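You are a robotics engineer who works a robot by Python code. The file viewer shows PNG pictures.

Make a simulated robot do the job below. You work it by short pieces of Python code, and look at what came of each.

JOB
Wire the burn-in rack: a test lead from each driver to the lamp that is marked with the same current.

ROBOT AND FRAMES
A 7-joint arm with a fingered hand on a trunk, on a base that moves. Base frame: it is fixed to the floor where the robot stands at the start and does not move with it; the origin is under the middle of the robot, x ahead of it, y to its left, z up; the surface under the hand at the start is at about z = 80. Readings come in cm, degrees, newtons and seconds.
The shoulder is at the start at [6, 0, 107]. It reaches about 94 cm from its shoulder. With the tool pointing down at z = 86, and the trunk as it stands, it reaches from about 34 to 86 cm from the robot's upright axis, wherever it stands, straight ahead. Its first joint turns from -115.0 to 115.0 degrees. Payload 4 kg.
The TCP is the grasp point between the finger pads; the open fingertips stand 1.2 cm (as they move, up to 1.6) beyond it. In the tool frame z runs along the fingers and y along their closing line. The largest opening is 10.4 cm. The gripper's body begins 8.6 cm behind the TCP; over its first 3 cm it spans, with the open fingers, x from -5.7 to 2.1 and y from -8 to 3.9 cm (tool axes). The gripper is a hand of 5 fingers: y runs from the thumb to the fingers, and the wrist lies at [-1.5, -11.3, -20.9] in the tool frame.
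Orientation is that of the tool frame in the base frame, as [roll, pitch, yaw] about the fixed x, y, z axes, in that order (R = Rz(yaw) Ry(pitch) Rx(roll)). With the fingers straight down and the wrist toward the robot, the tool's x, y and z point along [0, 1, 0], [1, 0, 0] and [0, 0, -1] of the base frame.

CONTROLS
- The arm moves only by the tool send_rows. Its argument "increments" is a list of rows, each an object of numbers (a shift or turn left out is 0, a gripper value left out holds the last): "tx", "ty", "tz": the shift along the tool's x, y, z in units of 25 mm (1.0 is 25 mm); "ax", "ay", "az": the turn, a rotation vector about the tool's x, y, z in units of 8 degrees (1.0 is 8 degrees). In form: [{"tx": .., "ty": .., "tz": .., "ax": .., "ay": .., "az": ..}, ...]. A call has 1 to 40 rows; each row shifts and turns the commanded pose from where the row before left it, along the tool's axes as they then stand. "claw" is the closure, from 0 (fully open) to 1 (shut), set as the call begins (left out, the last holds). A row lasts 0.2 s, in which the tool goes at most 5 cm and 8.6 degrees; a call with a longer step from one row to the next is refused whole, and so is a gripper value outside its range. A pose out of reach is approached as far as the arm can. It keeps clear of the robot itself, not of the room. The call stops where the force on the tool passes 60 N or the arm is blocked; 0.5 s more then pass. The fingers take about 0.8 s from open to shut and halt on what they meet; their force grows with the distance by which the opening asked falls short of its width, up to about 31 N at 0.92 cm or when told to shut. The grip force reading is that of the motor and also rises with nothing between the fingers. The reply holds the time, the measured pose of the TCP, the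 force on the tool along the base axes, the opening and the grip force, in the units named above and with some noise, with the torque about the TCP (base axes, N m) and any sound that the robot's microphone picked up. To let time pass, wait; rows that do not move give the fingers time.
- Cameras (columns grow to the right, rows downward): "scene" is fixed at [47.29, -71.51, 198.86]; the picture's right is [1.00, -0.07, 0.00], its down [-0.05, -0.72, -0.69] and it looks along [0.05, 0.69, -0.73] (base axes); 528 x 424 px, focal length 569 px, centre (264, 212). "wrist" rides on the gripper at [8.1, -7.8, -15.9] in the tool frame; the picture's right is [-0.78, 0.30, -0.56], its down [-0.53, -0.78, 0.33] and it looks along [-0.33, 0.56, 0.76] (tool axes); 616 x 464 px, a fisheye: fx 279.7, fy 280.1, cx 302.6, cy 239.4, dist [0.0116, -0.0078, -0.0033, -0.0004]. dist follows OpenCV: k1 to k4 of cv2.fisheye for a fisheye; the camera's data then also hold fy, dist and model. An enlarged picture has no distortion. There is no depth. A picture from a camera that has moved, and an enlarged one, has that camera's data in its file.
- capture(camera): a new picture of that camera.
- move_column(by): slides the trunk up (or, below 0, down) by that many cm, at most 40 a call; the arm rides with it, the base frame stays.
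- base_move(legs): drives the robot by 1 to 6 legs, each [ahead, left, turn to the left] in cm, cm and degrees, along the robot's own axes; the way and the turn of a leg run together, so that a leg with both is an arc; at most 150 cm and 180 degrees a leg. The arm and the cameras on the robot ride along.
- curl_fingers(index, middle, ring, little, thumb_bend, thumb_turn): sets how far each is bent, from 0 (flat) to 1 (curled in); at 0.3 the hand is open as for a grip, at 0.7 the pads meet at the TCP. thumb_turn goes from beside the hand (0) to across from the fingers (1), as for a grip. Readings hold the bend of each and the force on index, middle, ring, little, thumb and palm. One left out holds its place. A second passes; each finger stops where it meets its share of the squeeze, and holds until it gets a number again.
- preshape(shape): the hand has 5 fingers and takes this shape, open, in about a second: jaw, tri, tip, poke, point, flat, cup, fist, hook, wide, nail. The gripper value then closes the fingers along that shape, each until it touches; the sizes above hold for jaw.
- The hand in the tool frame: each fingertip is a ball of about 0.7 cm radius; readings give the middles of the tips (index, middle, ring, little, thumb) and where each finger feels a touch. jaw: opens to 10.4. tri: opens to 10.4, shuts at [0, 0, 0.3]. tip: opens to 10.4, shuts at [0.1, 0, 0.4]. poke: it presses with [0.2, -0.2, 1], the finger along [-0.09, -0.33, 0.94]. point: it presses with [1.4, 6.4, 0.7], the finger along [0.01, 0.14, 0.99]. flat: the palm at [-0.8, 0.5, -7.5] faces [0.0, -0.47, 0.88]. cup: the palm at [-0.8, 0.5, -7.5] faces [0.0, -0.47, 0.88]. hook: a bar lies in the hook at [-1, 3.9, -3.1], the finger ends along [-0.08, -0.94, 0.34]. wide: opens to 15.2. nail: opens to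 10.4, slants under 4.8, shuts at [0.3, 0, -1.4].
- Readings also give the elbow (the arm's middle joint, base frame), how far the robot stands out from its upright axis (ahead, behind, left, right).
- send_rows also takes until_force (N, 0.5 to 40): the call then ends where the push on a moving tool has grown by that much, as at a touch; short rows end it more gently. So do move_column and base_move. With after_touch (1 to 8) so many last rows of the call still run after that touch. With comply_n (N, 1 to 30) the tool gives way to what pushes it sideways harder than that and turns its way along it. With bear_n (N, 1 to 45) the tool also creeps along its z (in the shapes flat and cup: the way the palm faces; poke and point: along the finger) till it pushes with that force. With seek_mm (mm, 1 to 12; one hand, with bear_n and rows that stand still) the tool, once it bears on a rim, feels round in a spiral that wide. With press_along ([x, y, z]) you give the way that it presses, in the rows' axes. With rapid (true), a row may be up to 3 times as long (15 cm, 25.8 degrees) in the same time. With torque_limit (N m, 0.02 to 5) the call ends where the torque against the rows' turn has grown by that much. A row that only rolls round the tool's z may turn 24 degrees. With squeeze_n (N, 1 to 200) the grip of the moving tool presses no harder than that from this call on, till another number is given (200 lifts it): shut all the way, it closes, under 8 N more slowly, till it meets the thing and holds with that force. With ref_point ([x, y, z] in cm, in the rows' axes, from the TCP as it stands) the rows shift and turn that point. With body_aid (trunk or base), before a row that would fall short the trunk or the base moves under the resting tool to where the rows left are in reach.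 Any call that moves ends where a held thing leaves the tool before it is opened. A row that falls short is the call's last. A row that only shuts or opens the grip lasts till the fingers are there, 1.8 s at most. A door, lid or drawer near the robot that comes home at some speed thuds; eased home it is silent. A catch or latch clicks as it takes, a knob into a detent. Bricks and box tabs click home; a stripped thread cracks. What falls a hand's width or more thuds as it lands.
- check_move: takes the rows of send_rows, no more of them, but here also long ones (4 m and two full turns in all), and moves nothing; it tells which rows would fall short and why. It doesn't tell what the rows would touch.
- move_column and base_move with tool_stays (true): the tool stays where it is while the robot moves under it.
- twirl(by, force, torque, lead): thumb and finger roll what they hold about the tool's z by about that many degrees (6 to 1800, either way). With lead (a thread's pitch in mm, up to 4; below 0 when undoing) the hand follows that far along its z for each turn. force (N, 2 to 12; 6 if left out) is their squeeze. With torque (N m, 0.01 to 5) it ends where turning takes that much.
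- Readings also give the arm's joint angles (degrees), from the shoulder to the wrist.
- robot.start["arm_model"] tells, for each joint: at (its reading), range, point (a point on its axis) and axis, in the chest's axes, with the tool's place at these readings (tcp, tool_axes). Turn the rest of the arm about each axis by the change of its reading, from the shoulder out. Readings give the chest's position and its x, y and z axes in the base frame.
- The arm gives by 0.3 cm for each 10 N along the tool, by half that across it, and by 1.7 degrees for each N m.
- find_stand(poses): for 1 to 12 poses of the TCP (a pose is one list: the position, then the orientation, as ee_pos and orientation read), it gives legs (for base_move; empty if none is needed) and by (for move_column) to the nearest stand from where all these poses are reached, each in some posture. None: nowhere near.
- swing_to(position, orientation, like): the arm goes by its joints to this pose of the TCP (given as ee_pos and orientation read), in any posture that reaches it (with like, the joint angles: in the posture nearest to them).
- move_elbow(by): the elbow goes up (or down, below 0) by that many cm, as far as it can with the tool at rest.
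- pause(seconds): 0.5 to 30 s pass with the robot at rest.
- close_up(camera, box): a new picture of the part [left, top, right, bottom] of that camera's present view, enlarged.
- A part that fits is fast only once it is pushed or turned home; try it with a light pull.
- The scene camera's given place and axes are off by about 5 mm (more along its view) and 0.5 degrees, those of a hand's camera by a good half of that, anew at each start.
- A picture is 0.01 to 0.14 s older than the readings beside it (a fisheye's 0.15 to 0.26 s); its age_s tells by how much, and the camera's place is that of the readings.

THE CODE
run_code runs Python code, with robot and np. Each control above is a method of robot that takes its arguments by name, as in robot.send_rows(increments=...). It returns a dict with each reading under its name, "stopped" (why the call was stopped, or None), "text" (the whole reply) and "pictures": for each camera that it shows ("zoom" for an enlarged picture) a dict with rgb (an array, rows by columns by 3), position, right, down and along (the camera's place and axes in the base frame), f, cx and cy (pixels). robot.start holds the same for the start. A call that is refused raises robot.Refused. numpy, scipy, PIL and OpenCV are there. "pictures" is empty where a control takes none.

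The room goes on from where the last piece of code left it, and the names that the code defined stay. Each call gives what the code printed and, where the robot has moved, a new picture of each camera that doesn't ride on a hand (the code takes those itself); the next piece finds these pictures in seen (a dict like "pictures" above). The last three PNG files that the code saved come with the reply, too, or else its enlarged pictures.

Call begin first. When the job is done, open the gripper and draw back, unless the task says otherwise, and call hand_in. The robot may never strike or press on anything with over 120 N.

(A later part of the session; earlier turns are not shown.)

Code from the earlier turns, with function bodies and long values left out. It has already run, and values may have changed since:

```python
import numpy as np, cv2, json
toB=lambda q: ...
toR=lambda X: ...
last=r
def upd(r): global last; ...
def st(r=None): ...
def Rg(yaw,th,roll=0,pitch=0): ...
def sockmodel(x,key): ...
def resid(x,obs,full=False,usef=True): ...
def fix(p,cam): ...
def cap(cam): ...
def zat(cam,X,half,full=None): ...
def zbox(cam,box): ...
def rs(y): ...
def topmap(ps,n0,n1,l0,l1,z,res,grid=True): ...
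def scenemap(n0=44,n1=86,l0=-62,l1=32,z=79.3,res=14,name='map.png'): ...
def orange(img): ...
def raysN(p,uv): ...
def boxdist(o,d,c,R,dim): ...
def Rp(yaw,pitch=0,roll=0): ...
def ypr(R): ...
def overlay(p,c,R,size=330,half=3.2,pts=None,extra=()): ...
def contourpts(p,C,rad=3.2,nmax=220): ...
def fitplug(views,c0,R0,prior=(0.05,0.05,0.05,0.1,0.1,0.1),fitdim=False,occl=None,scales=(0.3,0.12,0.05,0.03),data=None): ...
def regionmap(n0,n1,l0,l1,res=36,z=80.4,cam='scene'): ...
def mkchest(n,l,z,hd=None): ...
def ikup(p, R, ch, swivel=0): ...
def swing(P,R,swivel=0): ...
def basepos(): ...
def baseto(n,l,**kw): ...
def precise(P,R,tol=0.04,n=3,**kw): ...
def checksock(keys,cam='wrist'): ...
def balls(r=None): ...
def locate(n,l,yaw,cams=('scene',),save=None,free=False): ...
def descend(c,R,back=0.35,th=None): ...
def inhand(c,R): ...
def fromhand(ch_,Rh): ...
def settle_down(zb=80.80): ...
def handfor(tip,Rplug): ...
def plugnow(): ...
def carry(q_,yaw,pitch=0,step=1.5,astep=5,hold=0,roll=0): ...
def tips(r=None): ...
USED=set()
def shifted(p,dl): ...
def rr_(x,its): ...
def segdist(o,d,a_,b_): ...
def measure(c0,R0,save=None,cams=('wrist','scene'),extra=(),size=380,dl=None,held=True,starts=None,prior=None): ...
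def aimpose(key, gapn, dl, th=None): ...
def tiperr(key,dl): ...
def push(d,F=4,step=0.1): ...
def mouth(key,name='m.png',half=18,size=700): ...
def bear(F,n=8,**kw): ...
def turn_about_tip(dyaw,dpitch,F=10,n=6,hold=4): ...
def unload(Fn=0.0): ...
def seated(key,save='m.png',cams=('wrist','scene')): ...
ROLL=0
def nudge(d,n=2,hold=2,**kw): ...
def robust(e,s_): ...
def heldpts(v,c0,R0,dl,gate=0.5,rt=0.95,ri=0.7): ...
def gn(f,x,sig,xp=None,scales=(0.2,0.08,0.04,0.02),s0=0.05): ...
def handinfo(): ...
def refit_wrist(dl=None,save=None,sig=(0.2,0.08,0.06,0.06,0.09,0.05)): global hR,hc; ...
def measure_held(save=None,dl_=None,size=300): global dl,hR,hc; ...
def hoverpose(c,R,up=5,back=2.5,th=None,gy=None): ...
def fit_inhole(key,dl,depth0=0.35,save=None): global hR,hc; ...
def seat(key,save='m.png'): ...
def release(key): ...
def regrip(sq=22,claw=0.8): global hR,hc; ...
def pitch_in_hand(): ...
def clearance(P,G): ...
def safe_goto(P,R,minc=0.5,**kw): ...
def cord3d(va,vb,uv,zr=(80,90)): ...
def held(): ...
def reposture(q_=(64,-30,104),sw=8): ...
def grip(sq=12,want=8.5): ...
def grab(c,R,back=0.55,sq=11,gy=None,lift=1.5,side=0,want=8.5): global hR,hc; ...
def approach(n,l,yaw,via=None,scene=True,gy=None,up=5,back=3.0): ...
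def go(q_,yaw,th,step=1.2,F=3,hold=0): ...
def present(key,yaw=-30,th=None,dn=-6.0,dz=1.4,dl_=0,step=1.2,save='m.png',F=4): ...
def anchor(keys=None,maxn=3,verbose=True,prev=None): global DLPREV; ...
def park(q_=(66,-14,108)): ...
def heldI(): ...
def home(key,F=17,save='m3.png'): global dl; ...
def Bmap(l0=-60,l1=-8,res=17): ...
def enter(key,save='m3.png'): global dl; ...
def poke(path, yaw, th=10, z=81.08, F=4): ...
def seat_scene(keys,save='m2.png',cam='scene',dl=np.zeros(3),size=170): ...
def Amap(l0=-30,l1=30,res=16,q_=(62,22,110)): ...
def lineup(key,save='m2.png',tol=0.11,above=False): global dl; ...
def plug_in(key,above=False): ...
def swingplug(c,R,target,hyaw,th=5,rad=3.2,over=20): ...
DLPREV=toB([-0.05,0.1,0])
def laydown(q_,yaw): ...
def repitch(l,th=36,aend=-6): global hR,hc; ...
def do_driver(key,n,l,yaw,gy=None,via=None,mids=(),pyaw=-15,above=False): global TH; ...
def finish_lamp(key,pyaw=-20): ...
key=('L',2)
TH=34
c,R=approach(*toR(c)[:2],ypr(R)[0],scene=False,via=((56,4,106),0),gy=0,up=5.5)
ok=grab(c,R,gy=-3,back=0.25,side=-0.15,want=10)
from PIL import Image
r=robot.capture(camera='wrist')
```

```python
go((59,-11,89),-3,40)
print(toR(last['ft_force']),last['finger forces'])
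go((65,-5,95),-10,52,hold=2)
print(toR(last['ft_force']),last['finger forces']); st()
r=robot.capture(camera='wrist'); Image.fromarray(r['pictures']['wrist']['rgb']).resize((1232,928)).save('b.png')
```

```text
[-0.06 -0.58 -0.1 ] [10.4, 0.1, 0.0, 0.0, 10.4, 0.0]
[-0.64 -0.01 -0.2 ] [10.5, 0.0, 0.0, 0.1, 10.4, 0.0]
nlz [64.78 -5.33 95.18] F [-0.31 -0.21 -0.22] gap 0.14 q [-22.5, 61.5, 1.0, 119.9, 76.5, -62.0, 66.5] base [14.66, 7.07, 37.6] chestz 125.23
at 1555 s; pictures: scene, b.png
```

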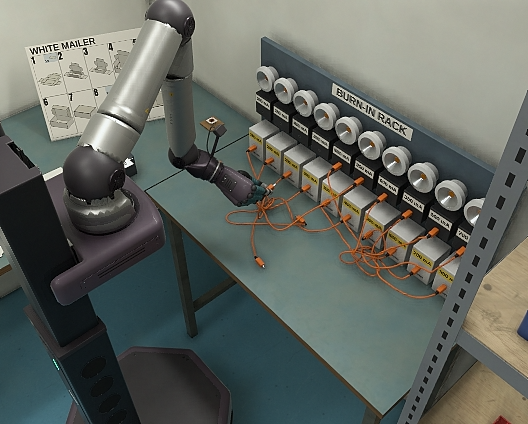

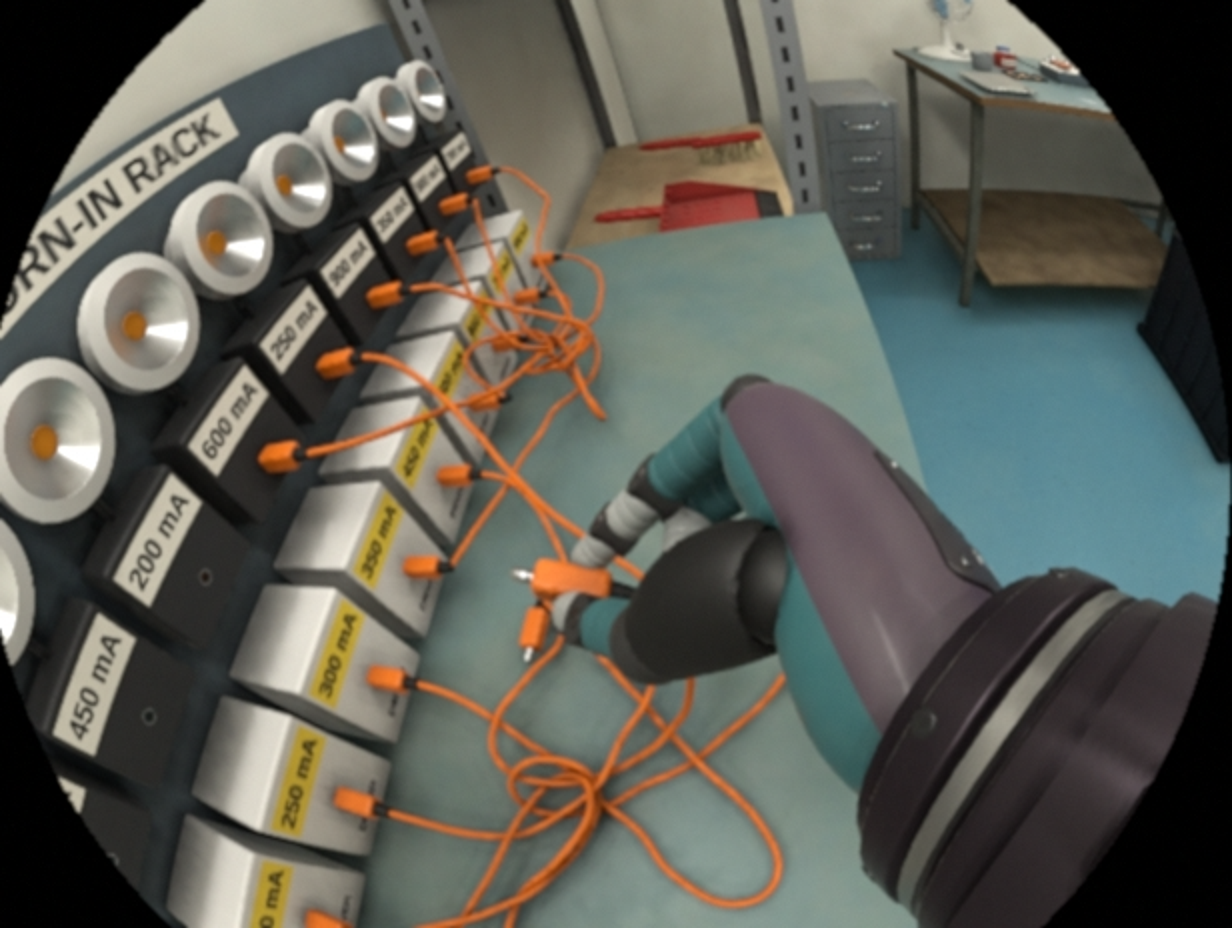

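```python
go((72,0,98),-15,56)
print(toR(last['ft_force']),last['finger forces'])
go((78,3.7,99.5),-18,58,hold=2)
print(toR(last['ft_force']),last['finger forces']); st()
r=robot.capture(camera='wrist'); Image.fromarray(r['pictures']['wrist']['rgb']).resize((1232,928)).save('b.png')
```

```text
[ 0.48  0.14 -0.4 ] [10.5, 0.0, 0.1, 0.0, 10.4, 0.0]
[-0.94 -0.41 -0.3 ] [10.4, 0.0, 0.0, 0.1, 10.5, 0.0]
nlz [77.97  3.53 99.69] F [-0.4   0.25  0.19] gap 0.16 q [-24.4, 64.1, 6.0, 88.7, 96.9, -71.5, 40.0] base [14.66, 7.07, 37.6] chestz 125.23
at 1563 s; pictures: scene, b.png
```

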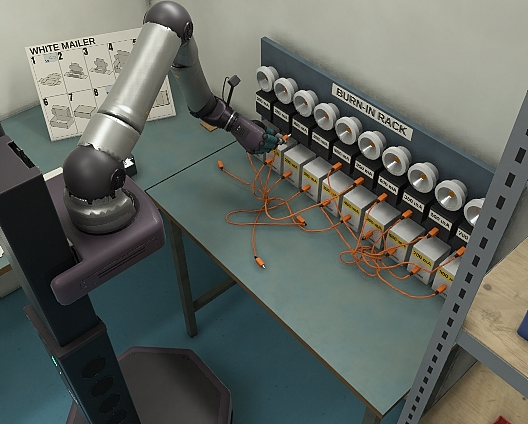

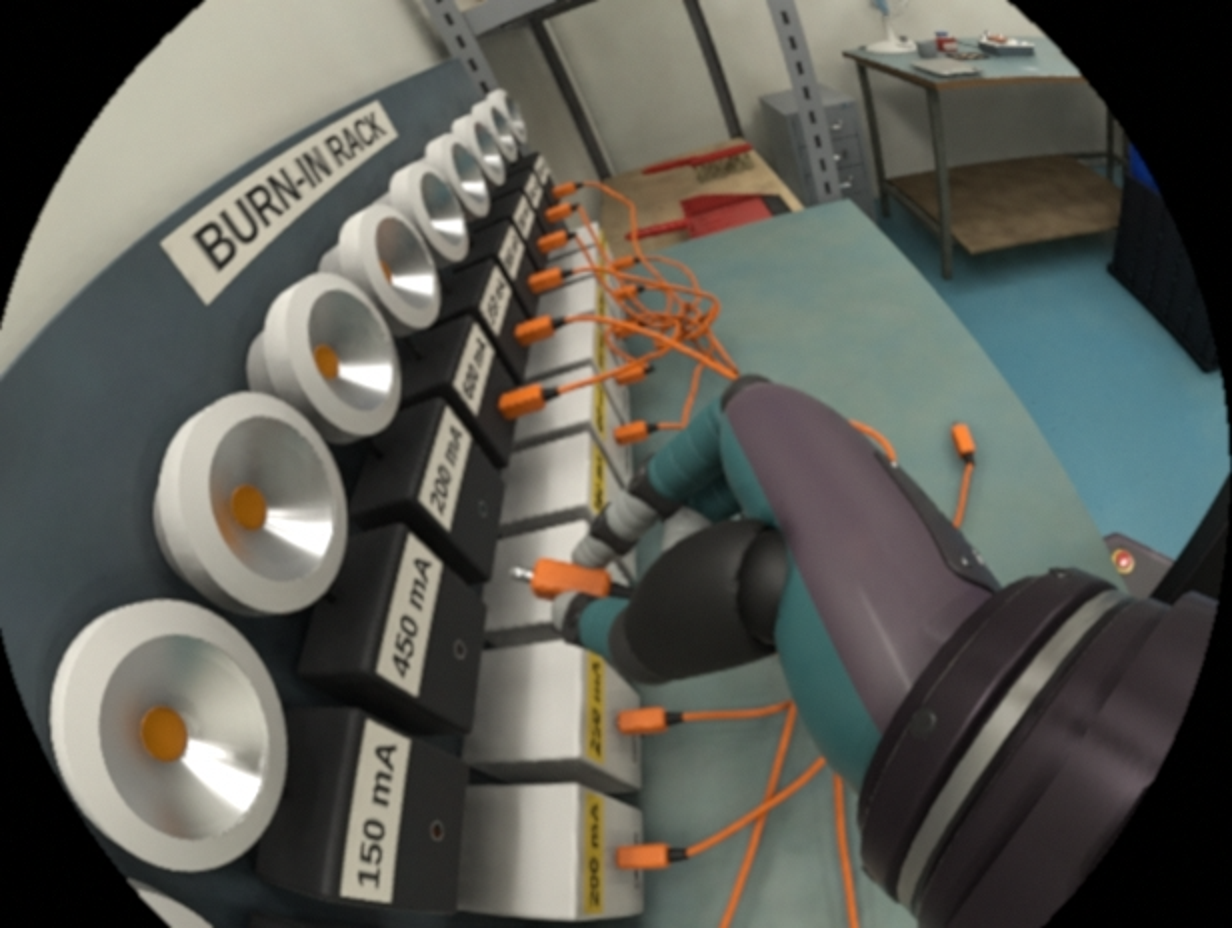

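```python
go((80.3,4.5,101),-18,58,hold=1)
print(toR(last['ft_force']),last['finger forces'])
ok=finish_lamp(key)
```

```text
[ 0.14 -0.48 -0.2 ] [10.5, 0.0, 0.1, 0.0, 10.5, 0.1]
refit [ 0.09 -0.03 -0.  ] [-0.2  2.   0.6] inl 153 267
measure [(166, 229), (246, 246)] pinch in plug [-0.48  0.31  0.67] pitch 35.1 yaw 7.0 dl [ 0.04  0.02 -0.1 ]
ff 10.5 F [-0.03 -0.   -0.09]
refit [-0.07  0.07 -0.01] [-0.6 -2.4  0.2] inl 226 256
tip err [-0.5   0.14  0.08] [ 0.74  2.26 -2.08] dl [ 0.03 -0.03 -0.08]
refit [ 0.    0.01 -0.  ] [-0.8 -1.   0.3] inl 230 258
tip err [-0.48  0.18  0.14] [ 1.08  3.24 -2.92] dl [ 0.04 -0.02 -0.06]
refit [ 0.03 -0.18  0.03] [-0.3 -0.3 -0.4] inl 217 271
tip err [-0.55  0.08  0.02] [ 0.71  3.57 -3.2 ] dl [0.05 0.08 0.05]
STOPPED: stopped in row 9: the force on the tool changed by as much as was asked; the commanded pose now lies on the row's line, as far along as the tool got
refit [-0.18  0.03  0.04] [2.4 1.7 0.8] inl 212 244
F [-0.6  0.2 -0.2] ff 18.3 free fit tip [0.31 0.05 0.14]
depth 0.33 ypr [ 1.4 -0.1  0.3] off [0. 0.] inl 189 218
  >> heard: snap
moved [0.97 0.09 0.07] F [-14.13   1.59   4.  ] ff 22.0 21.9
anchor [0.15 0.02 0.04] [] []
depth 0.94 ypr [-3.2 -1.  -2.2] off [0.   0.01] inl 179 214
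eased F [-1.94  0.1   2.8 ]
SEAT ('L', 2) depth 0.90 [-3.1  1.7  2.8] 261 300
('L', 2) True
at 1586 s; pictures: scene, m.png, m2.png, m3.png
```

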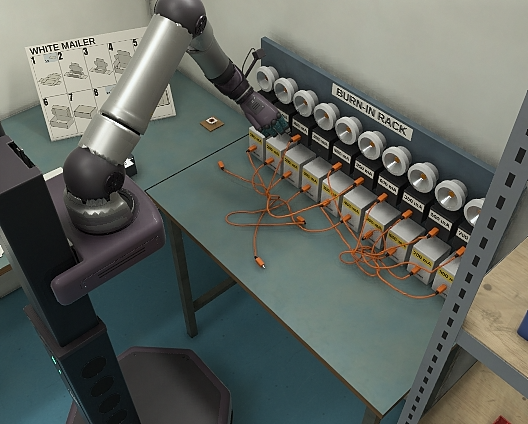

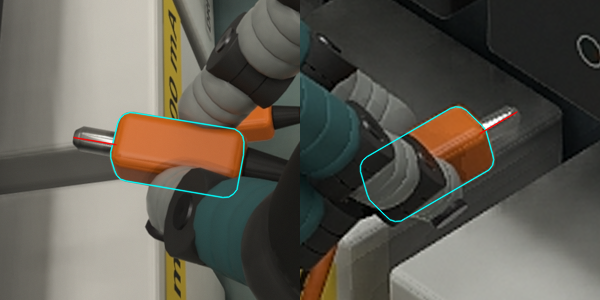

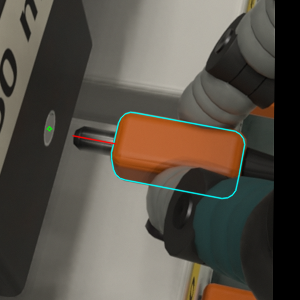

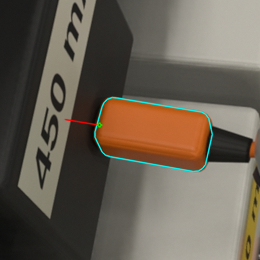

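```python
Amap(-22,30,18,q_=(60,28,112))
```

```text
nlz [ 59.9   27.93 112.47] F [-0.16  0.14  0.31] gap 2.48 q [-40.0, 44.0, 29.0, 92.4, 117.3, -89.1, 16.3] base [14.66, 7.07, 37.6] chestz 125.17
at 1590 s; pictures: scene, m.png
```

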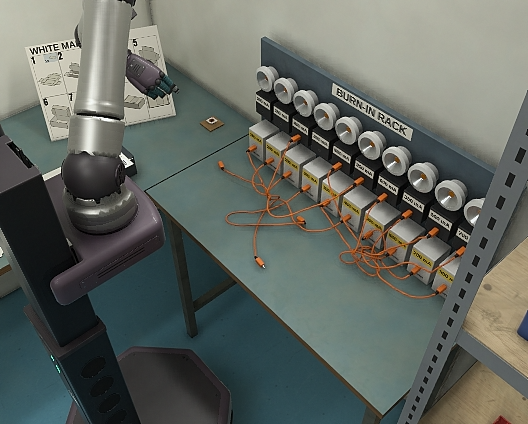

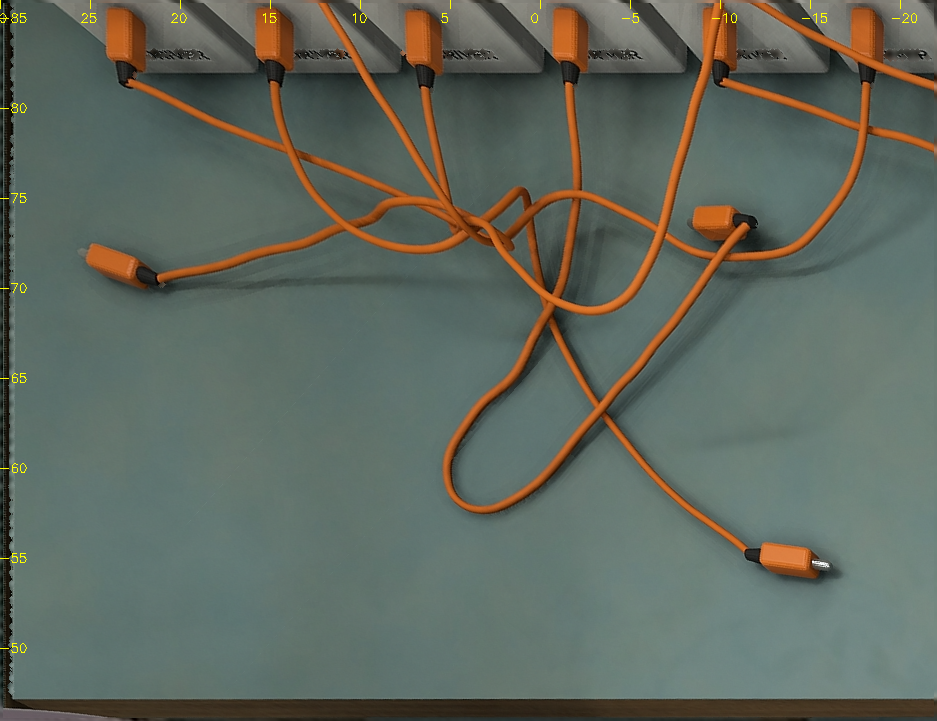

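```python
z=zat('scene',toB([71,3,83]),55); Image.fromarray(z['rgb']).resize((1000,1000)).save('a.png')
z=zat('wrist',toB([70,3,83]),90); Image.fromarray(z['rgb']).resize((1000,1000)).save('b.png')
```

```text
at 1590 s; pictures: a.png, b.png
```

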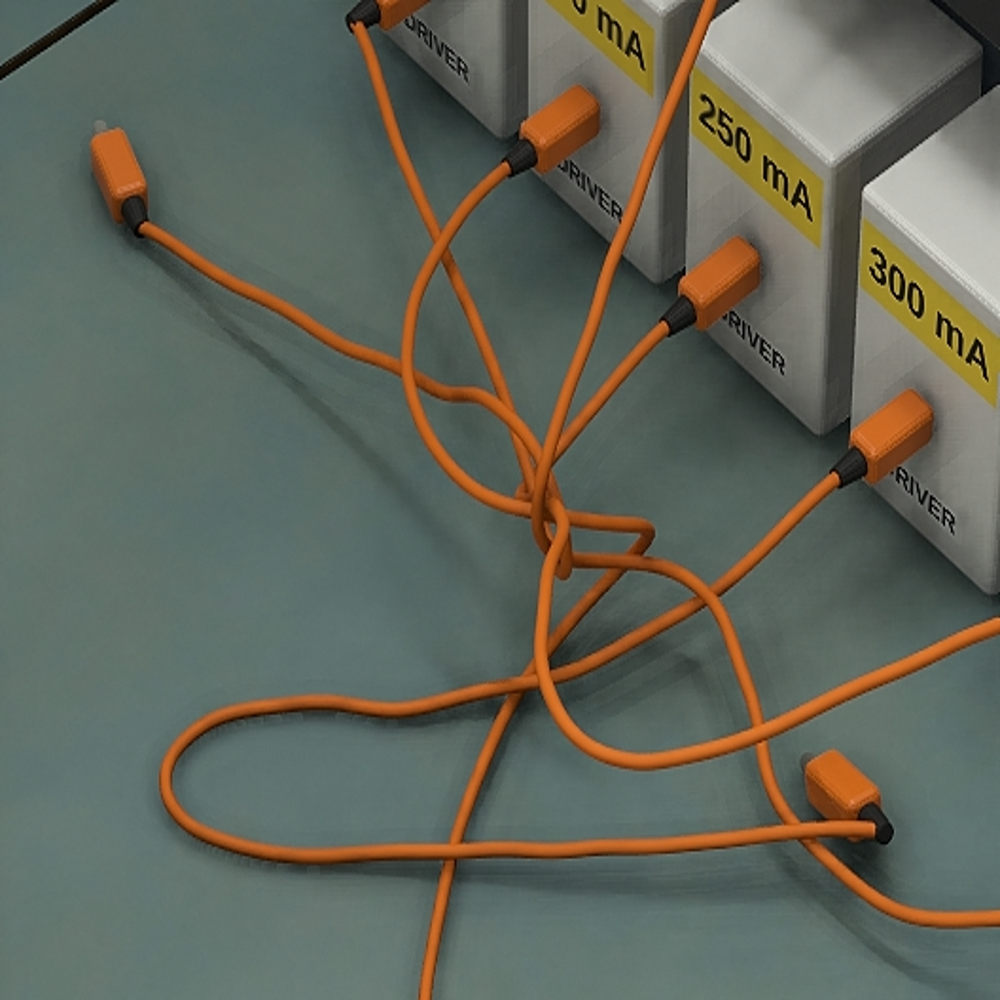

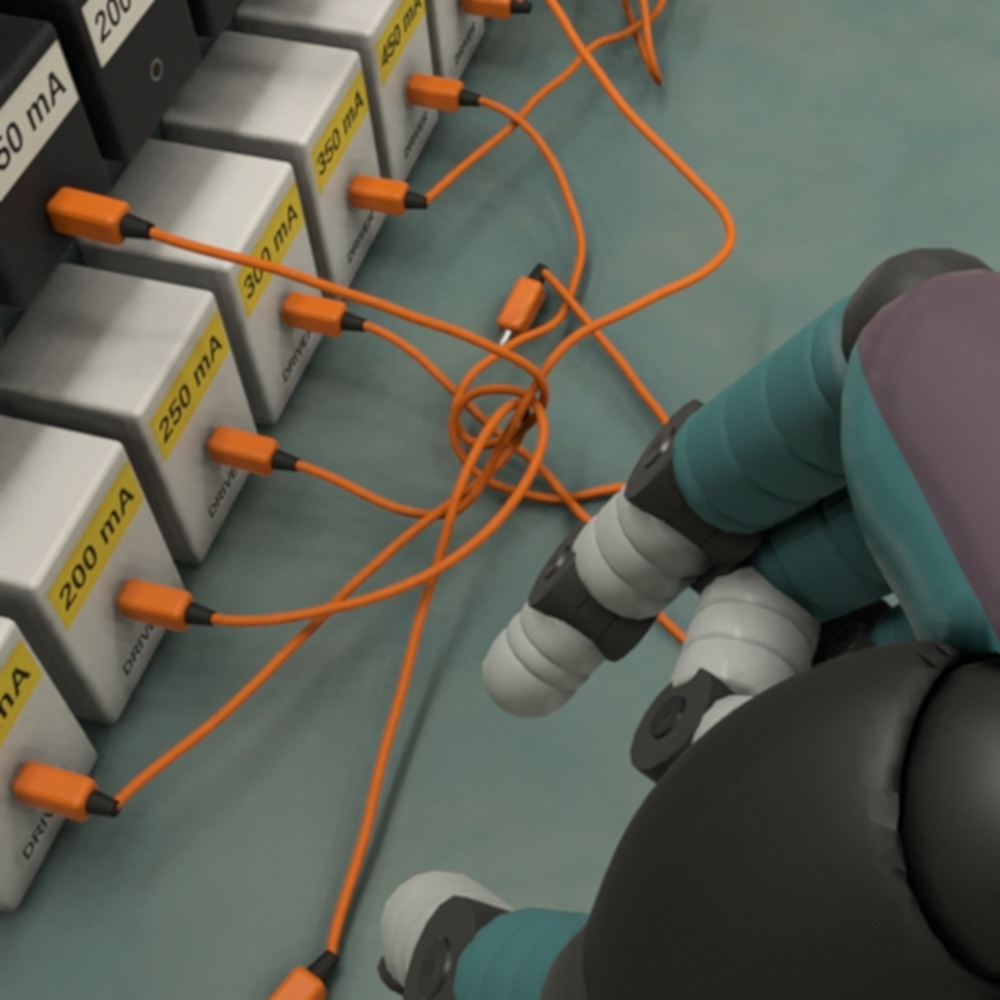

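```python
c,R=locate(71.2,23.7,62,cams=('scene','wrist'),save='m.png',free=True)
c2,R2=locate(71.2,23.7,62,cams=('scene',),save='m2.png')
print(TH,ROLL,DLPREV)
```

```text
plug [71.4  23.7  80.33] [70.49 -1.51  3.62] [(143, 220), (214, 220)]
plug [71.21 23.35 80.63] [70.44 -0.   -0.  ] [(180, 220)]
34 0 [ 0.03  0.1  -0.01]
at 1590 s; pictures: m.png, m2.png
```

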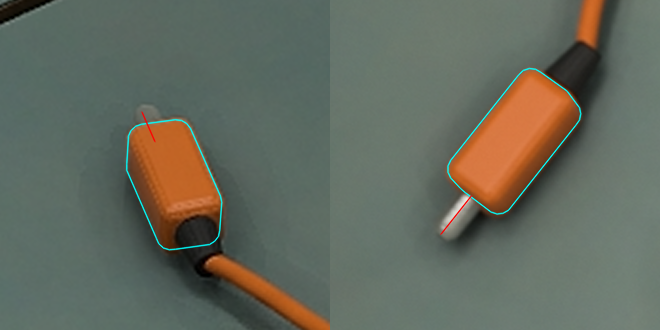

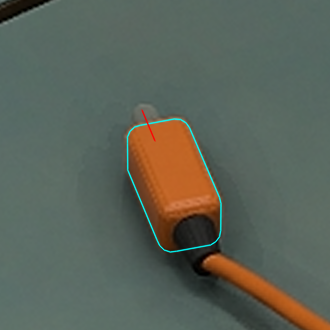

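```python
TH=36; key=('L',1)
for gy in (50,60,70):
    P,G=hoverpose(c2,R2,up=0.5,back=0.5,gy=gy); print(gy,clearance(P,G))
c,R=approach(71.21,23.35,70.4,scene=False,via=((64,22,102),35),gy=62,up=5.5)
r=robot.capture(camera='wrist'); Image.fromarray(r['pictures']['wrist']['rgb']).resize((1232,928)).save('b.png')
```

```text
50 (9.0, 'driver', 'iPIP')
60 (8.5, 'driver', 'iPIP')
70 (8.0, 'driver', 'iPIP')
nlz [70.02 20.2  86.38] F [ 0.11 -0.16 -0.24] gap 2.5 q [-14.9, 71.1, 13.2, 106.1, 19.8, -50.3, 33.7] base [14.66, 7.07, 37.6] chestz 125.13
plug [71.27 23.77 80.63] [70.76 -0.   -0.01] [(196, 220)]
at 1595 s; pictures: scene, m.png, b.png
```

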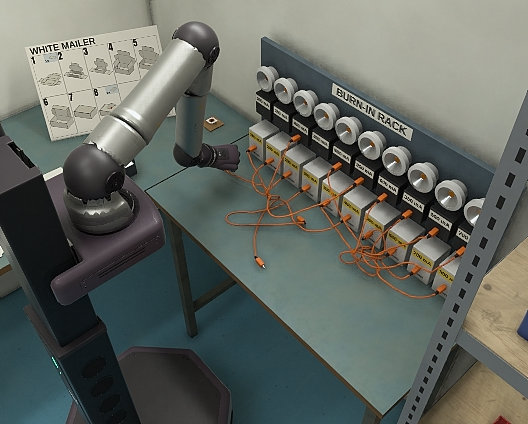

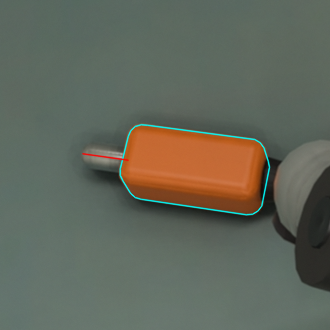

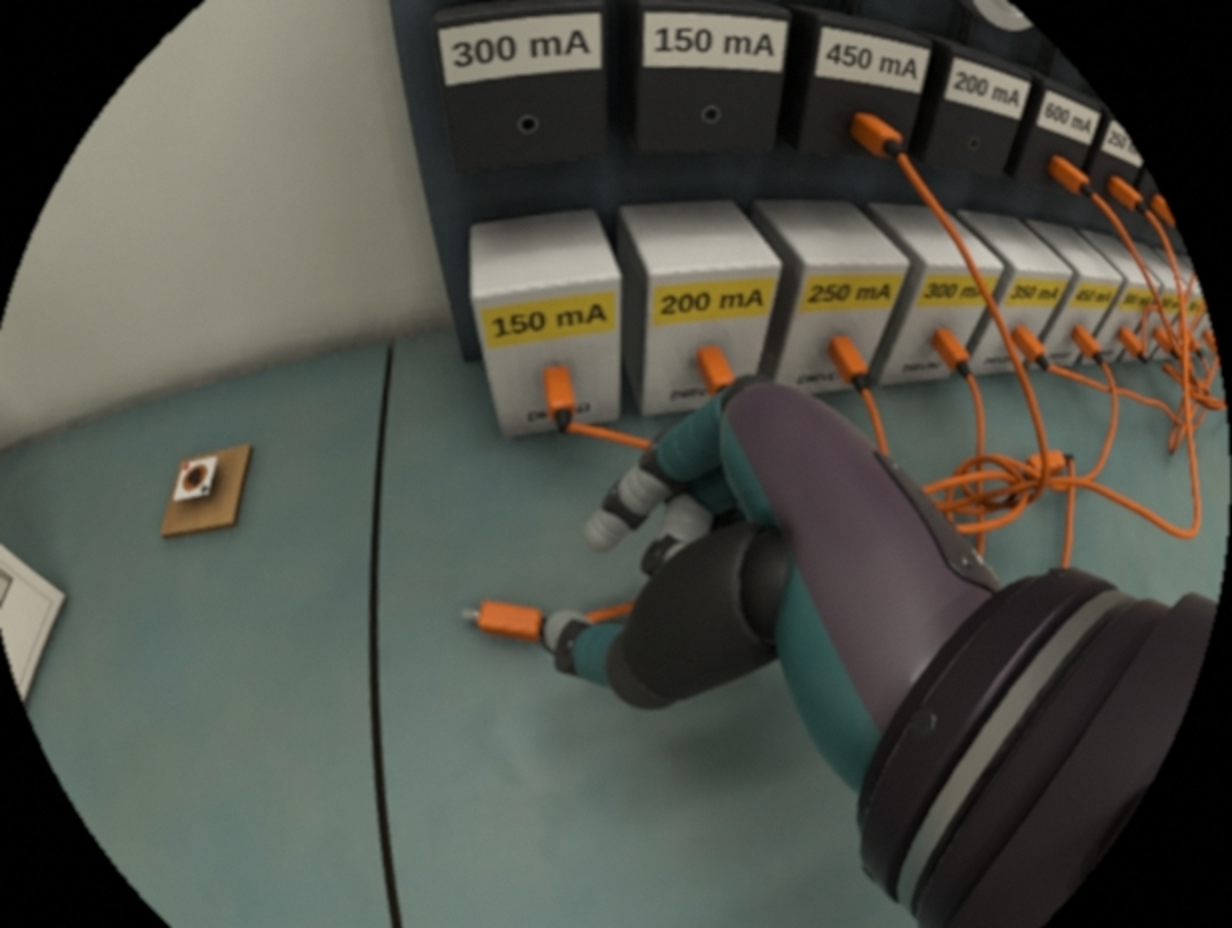

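```python
ok=grab(c,R,gy=67,back=0.45,want=10)
print(ok,last['finger forces']); st()
```

```text
balls [array([72.7 , 22.57, 80.88]), array([68.98, 24.21, 81.12])] ff [1.4, 0.0, 0.0, 0.0, 1.6, 0.0] [[-0.46, 2.14, 1.04], None, None, None, [-0.48, -2.26, 1.11]]
ff [12.6, 0.1, 0.0, 0.0, 13.5, 0.0]
sq 18.7 ff 9.8 9.8 gap 0.26
sq 23.85204081632653 ff 11.6 11.5 gap 0.26
refit [ 0.17  0.47 -0.01] [ 1.6 -0.5  0.6] inl 224 261
pinch in plug [-0.61  0.06  0.41] pitch 35.7 yaw 2.3
True [11.6, 0.1, 0.1, 0.0, 11.5, 0.1]
nlz [70.68 23.08 82.59] F [0.02 0.15 0.22] gap 0.26 q [-16.3, 77.6, 13.2, 98.2, 15.7, -47.8, 32.5] base [14.66, 7.07, 37.6] chestz 125.13
at 1607 s; pictures: scene, m2.png
```

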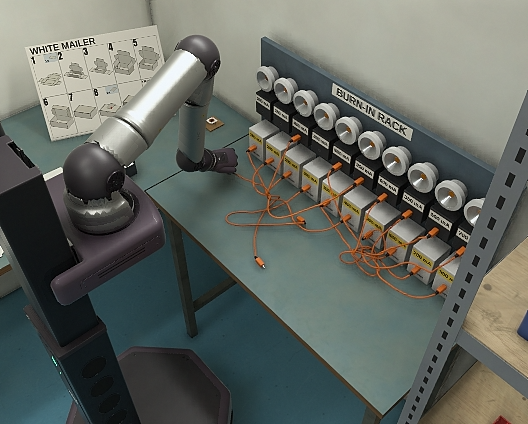

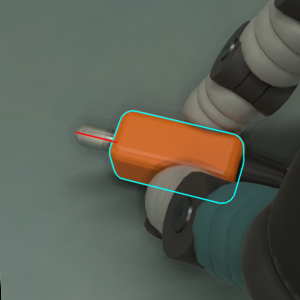

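```python
go((69.5,21,89),55,42)
print(toR(last['ft_force']),last['finger forces'])
go((70,17,96),22,50)
print(toR(last['ft_force']),last['finger forces'])
go((77,12.5,99),-12,52,hold=2)
print(toR(last['ft_force']),last['finger forces']); st()
r=robot.capture(camera='wrist'); Image.fromarray(r['pictures']['wrist']['rgb']).resize((1232,928)).save('b.png')
```

```text
[-0.12  0.34 -0.3 ] [11.7, 0.1, 0.0, 0.1, 11.7, 0.0]
[-0.2  0.4 -0.2] [11.4, 0.1, 0.0, 0.0, 11.5, 0.1]
[-1.1  -0.29  0.  ] [11.3, 0.0, 0.1, 0.0, 11.2, 0.0]
nlz [76.94 12.16 99.01] F [-0.13 -0.1   0.06] gap 0.26 q [-17.0, 68.7, 28.7, 84.0, 87.2, -85.2, 32.2] base [14.66, 7.07, 37.6] chestz 125.13
at 1618 s; pictures: scene, b.png
```

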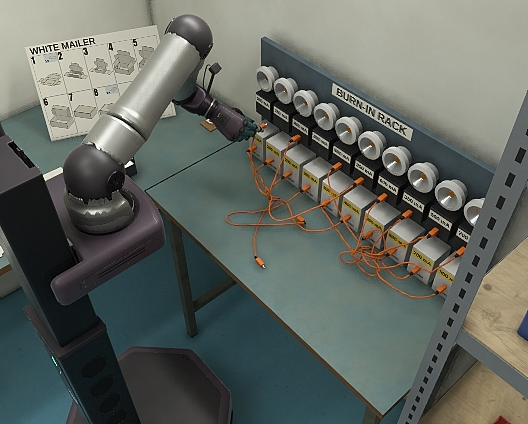

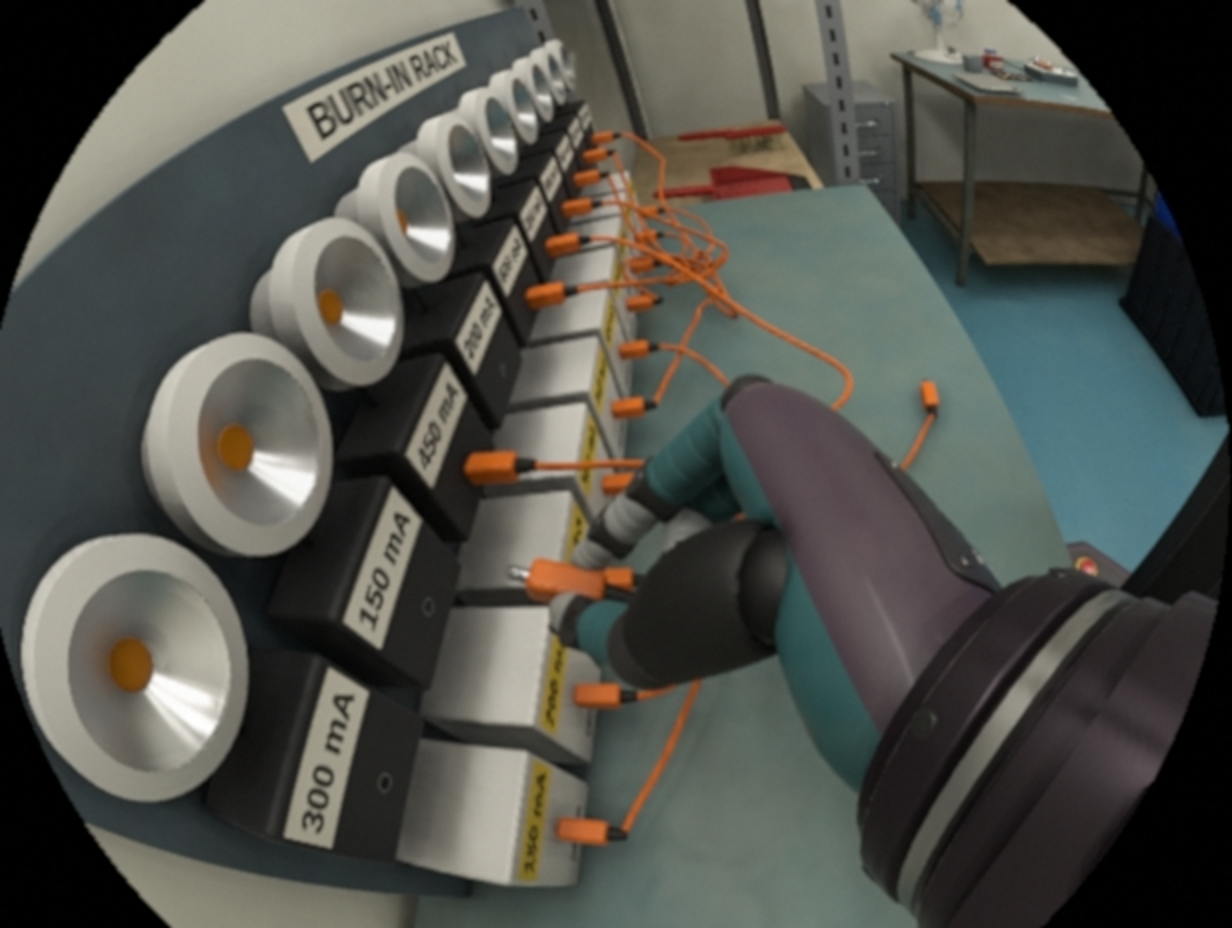

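```python
upd(robot.move_elbow(by=3)); st()
assert held()
ok=finish_lamp(key)
```

```text
nlz [76.94 12.2  99.03] F [ 0.5 -0.   0.6] gap 0.26 q [-25.4, 65.4, 16.0, 84.0, 96.5, -76.6, 32.0] base [14.66, 7.07, 37.6] chestz 125.15
refit [-0.07 -0.   -0.02] [-2.   3.5 -0.2] inl 202 263
measure [(197, 261), (269, 269)] pinch in plug [-0.69  0.26  0.75] pitch 36.5 yaw 3.5 dl [ 0.03 -0.09  0.08]
ff 11.3 F [-0.12  0.38 -0.15]
refit [-0.09 -0.13  0.02] [ 0.2 -1.  -0. ] inl 189 248
tip err [-0.69 -0.05 -0.11] [-0.02  0.96  2.54] dl [ 0.11  0.12 -0.01]
refit [-0.01 -0.02  0.  ] [ 0.5 -0.1  0.5] inl 188 246
tip err [-0.66 -0.03 -0.08] [0.46 1.1  3.03] dl [ 0.12  0.12 -0.01]
refit [-0.09 -0.    0.01] [1.1 0.3 0.9] inl 194 246
F [-2.61 -0.78  0.5 ] ff 22.9 free fit tip [0.24 0.03 0.11]
depth 0.27 ypr [2.2 1.7 5.4] off [-0.01  0.  ] inl 168 218
  >> heard: snap
moved [0.95 0.19 0.01] F [-14.62  -2.68   0.7 ] ff 25.8 24.0
depth 0.97 ypr [ 0.5 -1.3  4.1] off [-0.  0.] inl 190 215
eased F [-1.86 -0.46 -2.  ]
SEAT ('L', 1) depth 0.94 [-1.6  0.6  5.5] 255 300
('L', 1) True
at 1638 s; pictures: scene, m.png, m2.png, m3.png
```

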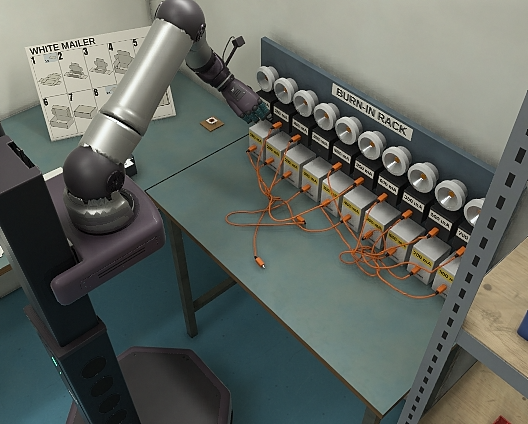

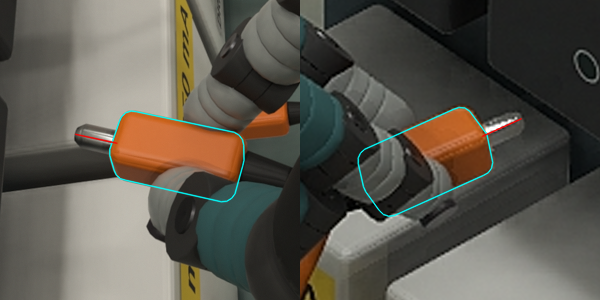

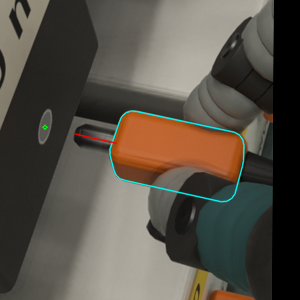

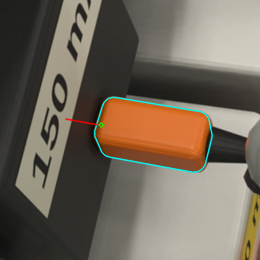

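```python
Amap(-22,30,18,q_=(60,28,112))
z=zat('scene',toB([68,-3,82]),55); Image.fromarray(z['rgb']).resize((900,900)).save('a.png')
```

```text
nlz [ 59.89  27.95 111.98] F [-0.42  0.29  0.69] gap 2.74 q [-36.4, 46.4, 34.5, 92.1, 114.3, -92.1, 18.1] base [14.66, 7.07, 37.6] chestz 125.15
at 1641 s; pictures: scene, m.png, a.png
```

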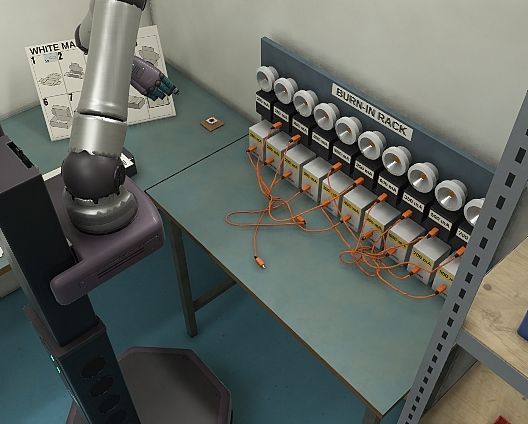

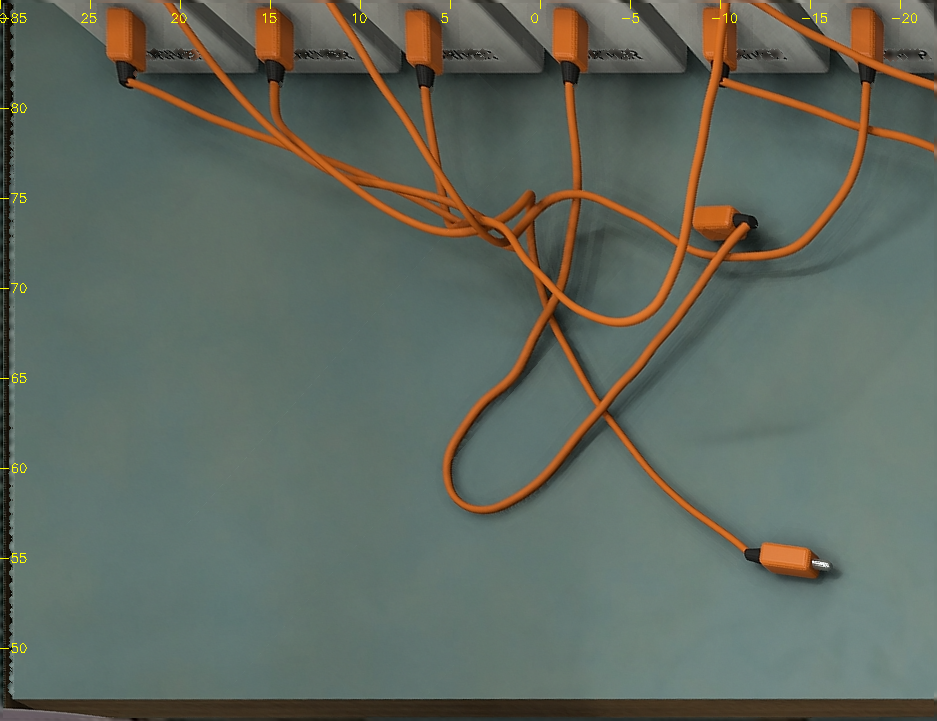

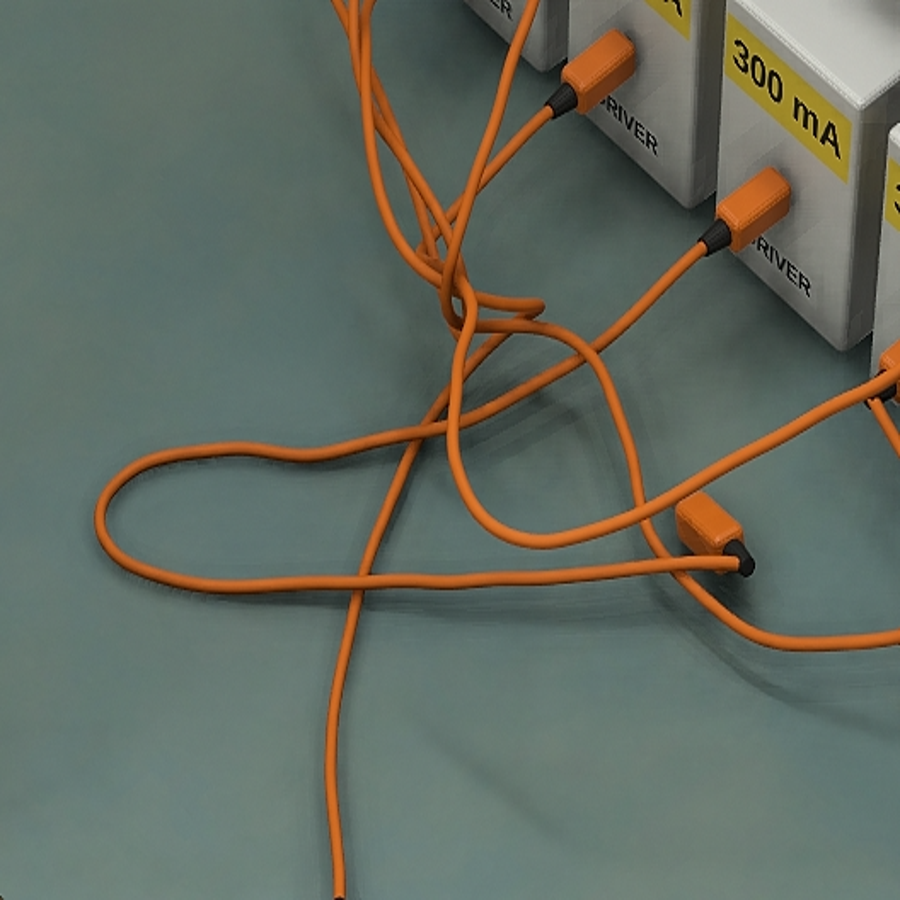

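```python
assert safe_goto(toB([58,12,104]),Rg(-20,25))
if abs(last['joint angles'][2])>18: upd(robot.move_elbow(by=5))
st()
poke([(61,2.0),(59,3),(57,4.5),(55.5,7)],-40,th=5,z=81.0)
print(last['finger forces'])
Amap(-22,30,18,q_=(58,28,110))
```

```text
nlz [ 58.19  12.13 103.83] F [ 0.31 -0.74  0.2 ] gap 2.74 q [-31.7, 41.9, 15.2, 106.3, 133.5, -71.9, 15.0] base [14.66, 7.07, 37.6] chestz 125.14
nlz [60.85  2.27 81.34] F [0.43 0.55 0.16] gap 0.0 q [-12.4, 74.8, 10.4, 84.8, 141.9, -59.4, 0.8] base [14.66, 7.07, 37.6] chestz 125.31
STOPPED: stopped in row 6: the force on the tool changed by as much as was asked; the commanded pose now lies on the row's line, as far along as the tool got
nlz [56.4   5.94 81.16] F [ 3.94 -2.25  1.  ] gap 0.0 q [-16.6, 73.8, 12.5, 90.5, 142.0, -56.9, 8.1] base [14.67, 7.07, 37.6] chestz 125.31
[0.0, 0.0, 0.1, 0.0, 0.0, 0.0]
nlz [ 57.78  27.73 109.7 ] F [0.27 0.21 0.23] gap 2.35 q [-52.2, 42.9, 14.0, 95.3, 125.4, -80.7, 16.7] base [14.66, 7.07, 37.6] chestz 125.28
at 1667 s; pictures: scene, m2.png, m.png
```

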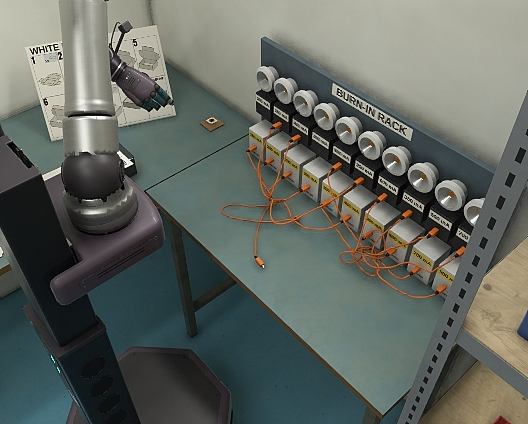

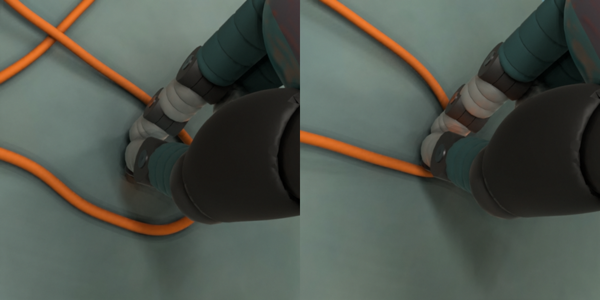

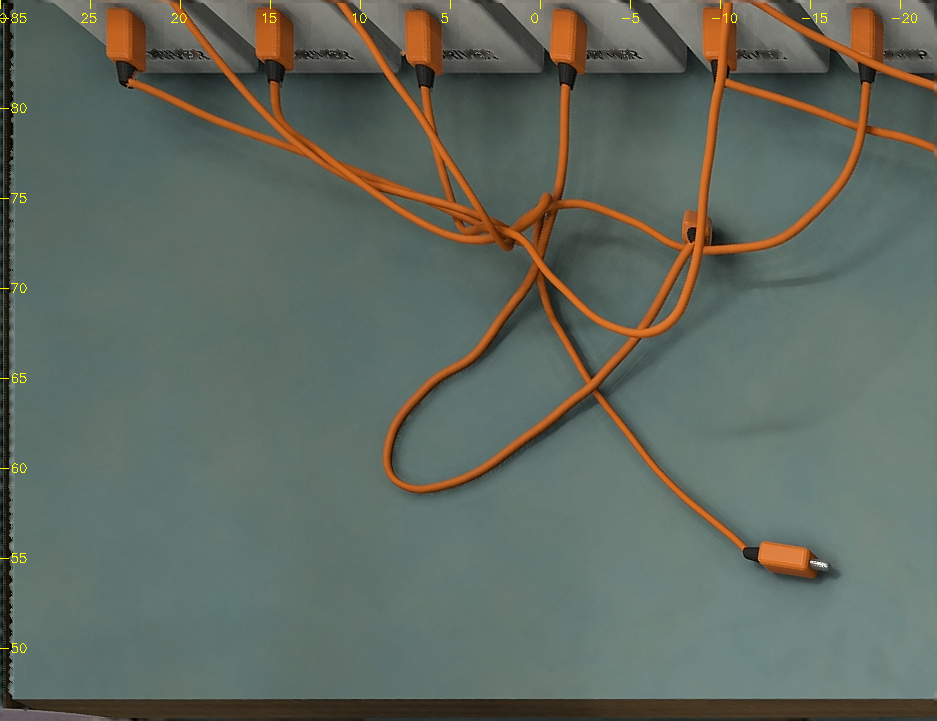

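```python
z=zat('scene',toB([69,-7,83]),40); a=np.array(Image.fromarray(z['rgb']).resize((700,700)))
assert safe_goto(toB([56,4,100]),Rg(-25,45),hold=3); st()
z=zat('wrist',toB([69,-7,83]),75); b=np.array(Image.fromarray(z['rgb']).resize((700,700)))
Image.fromarray(np.hstack([a,b])).save('a.png')
r=robot.capture(camera='wrist'); Image.fromarray(r['pictures']['wrist']['rgb']).resize((1232,928)).save('b.png')
```

```text
nlz [56.16  3.95 99.99] F [ 0.01 -0.43 -0.37] gap 2.35 q [-43.4, 49.3, 1.1, 118.2, 122.2, -62.7, 47.2] base [14.66, 7.07, 37.6] chestz 125.11
at 1669 s; pictures: scene, a.png, b.png
```

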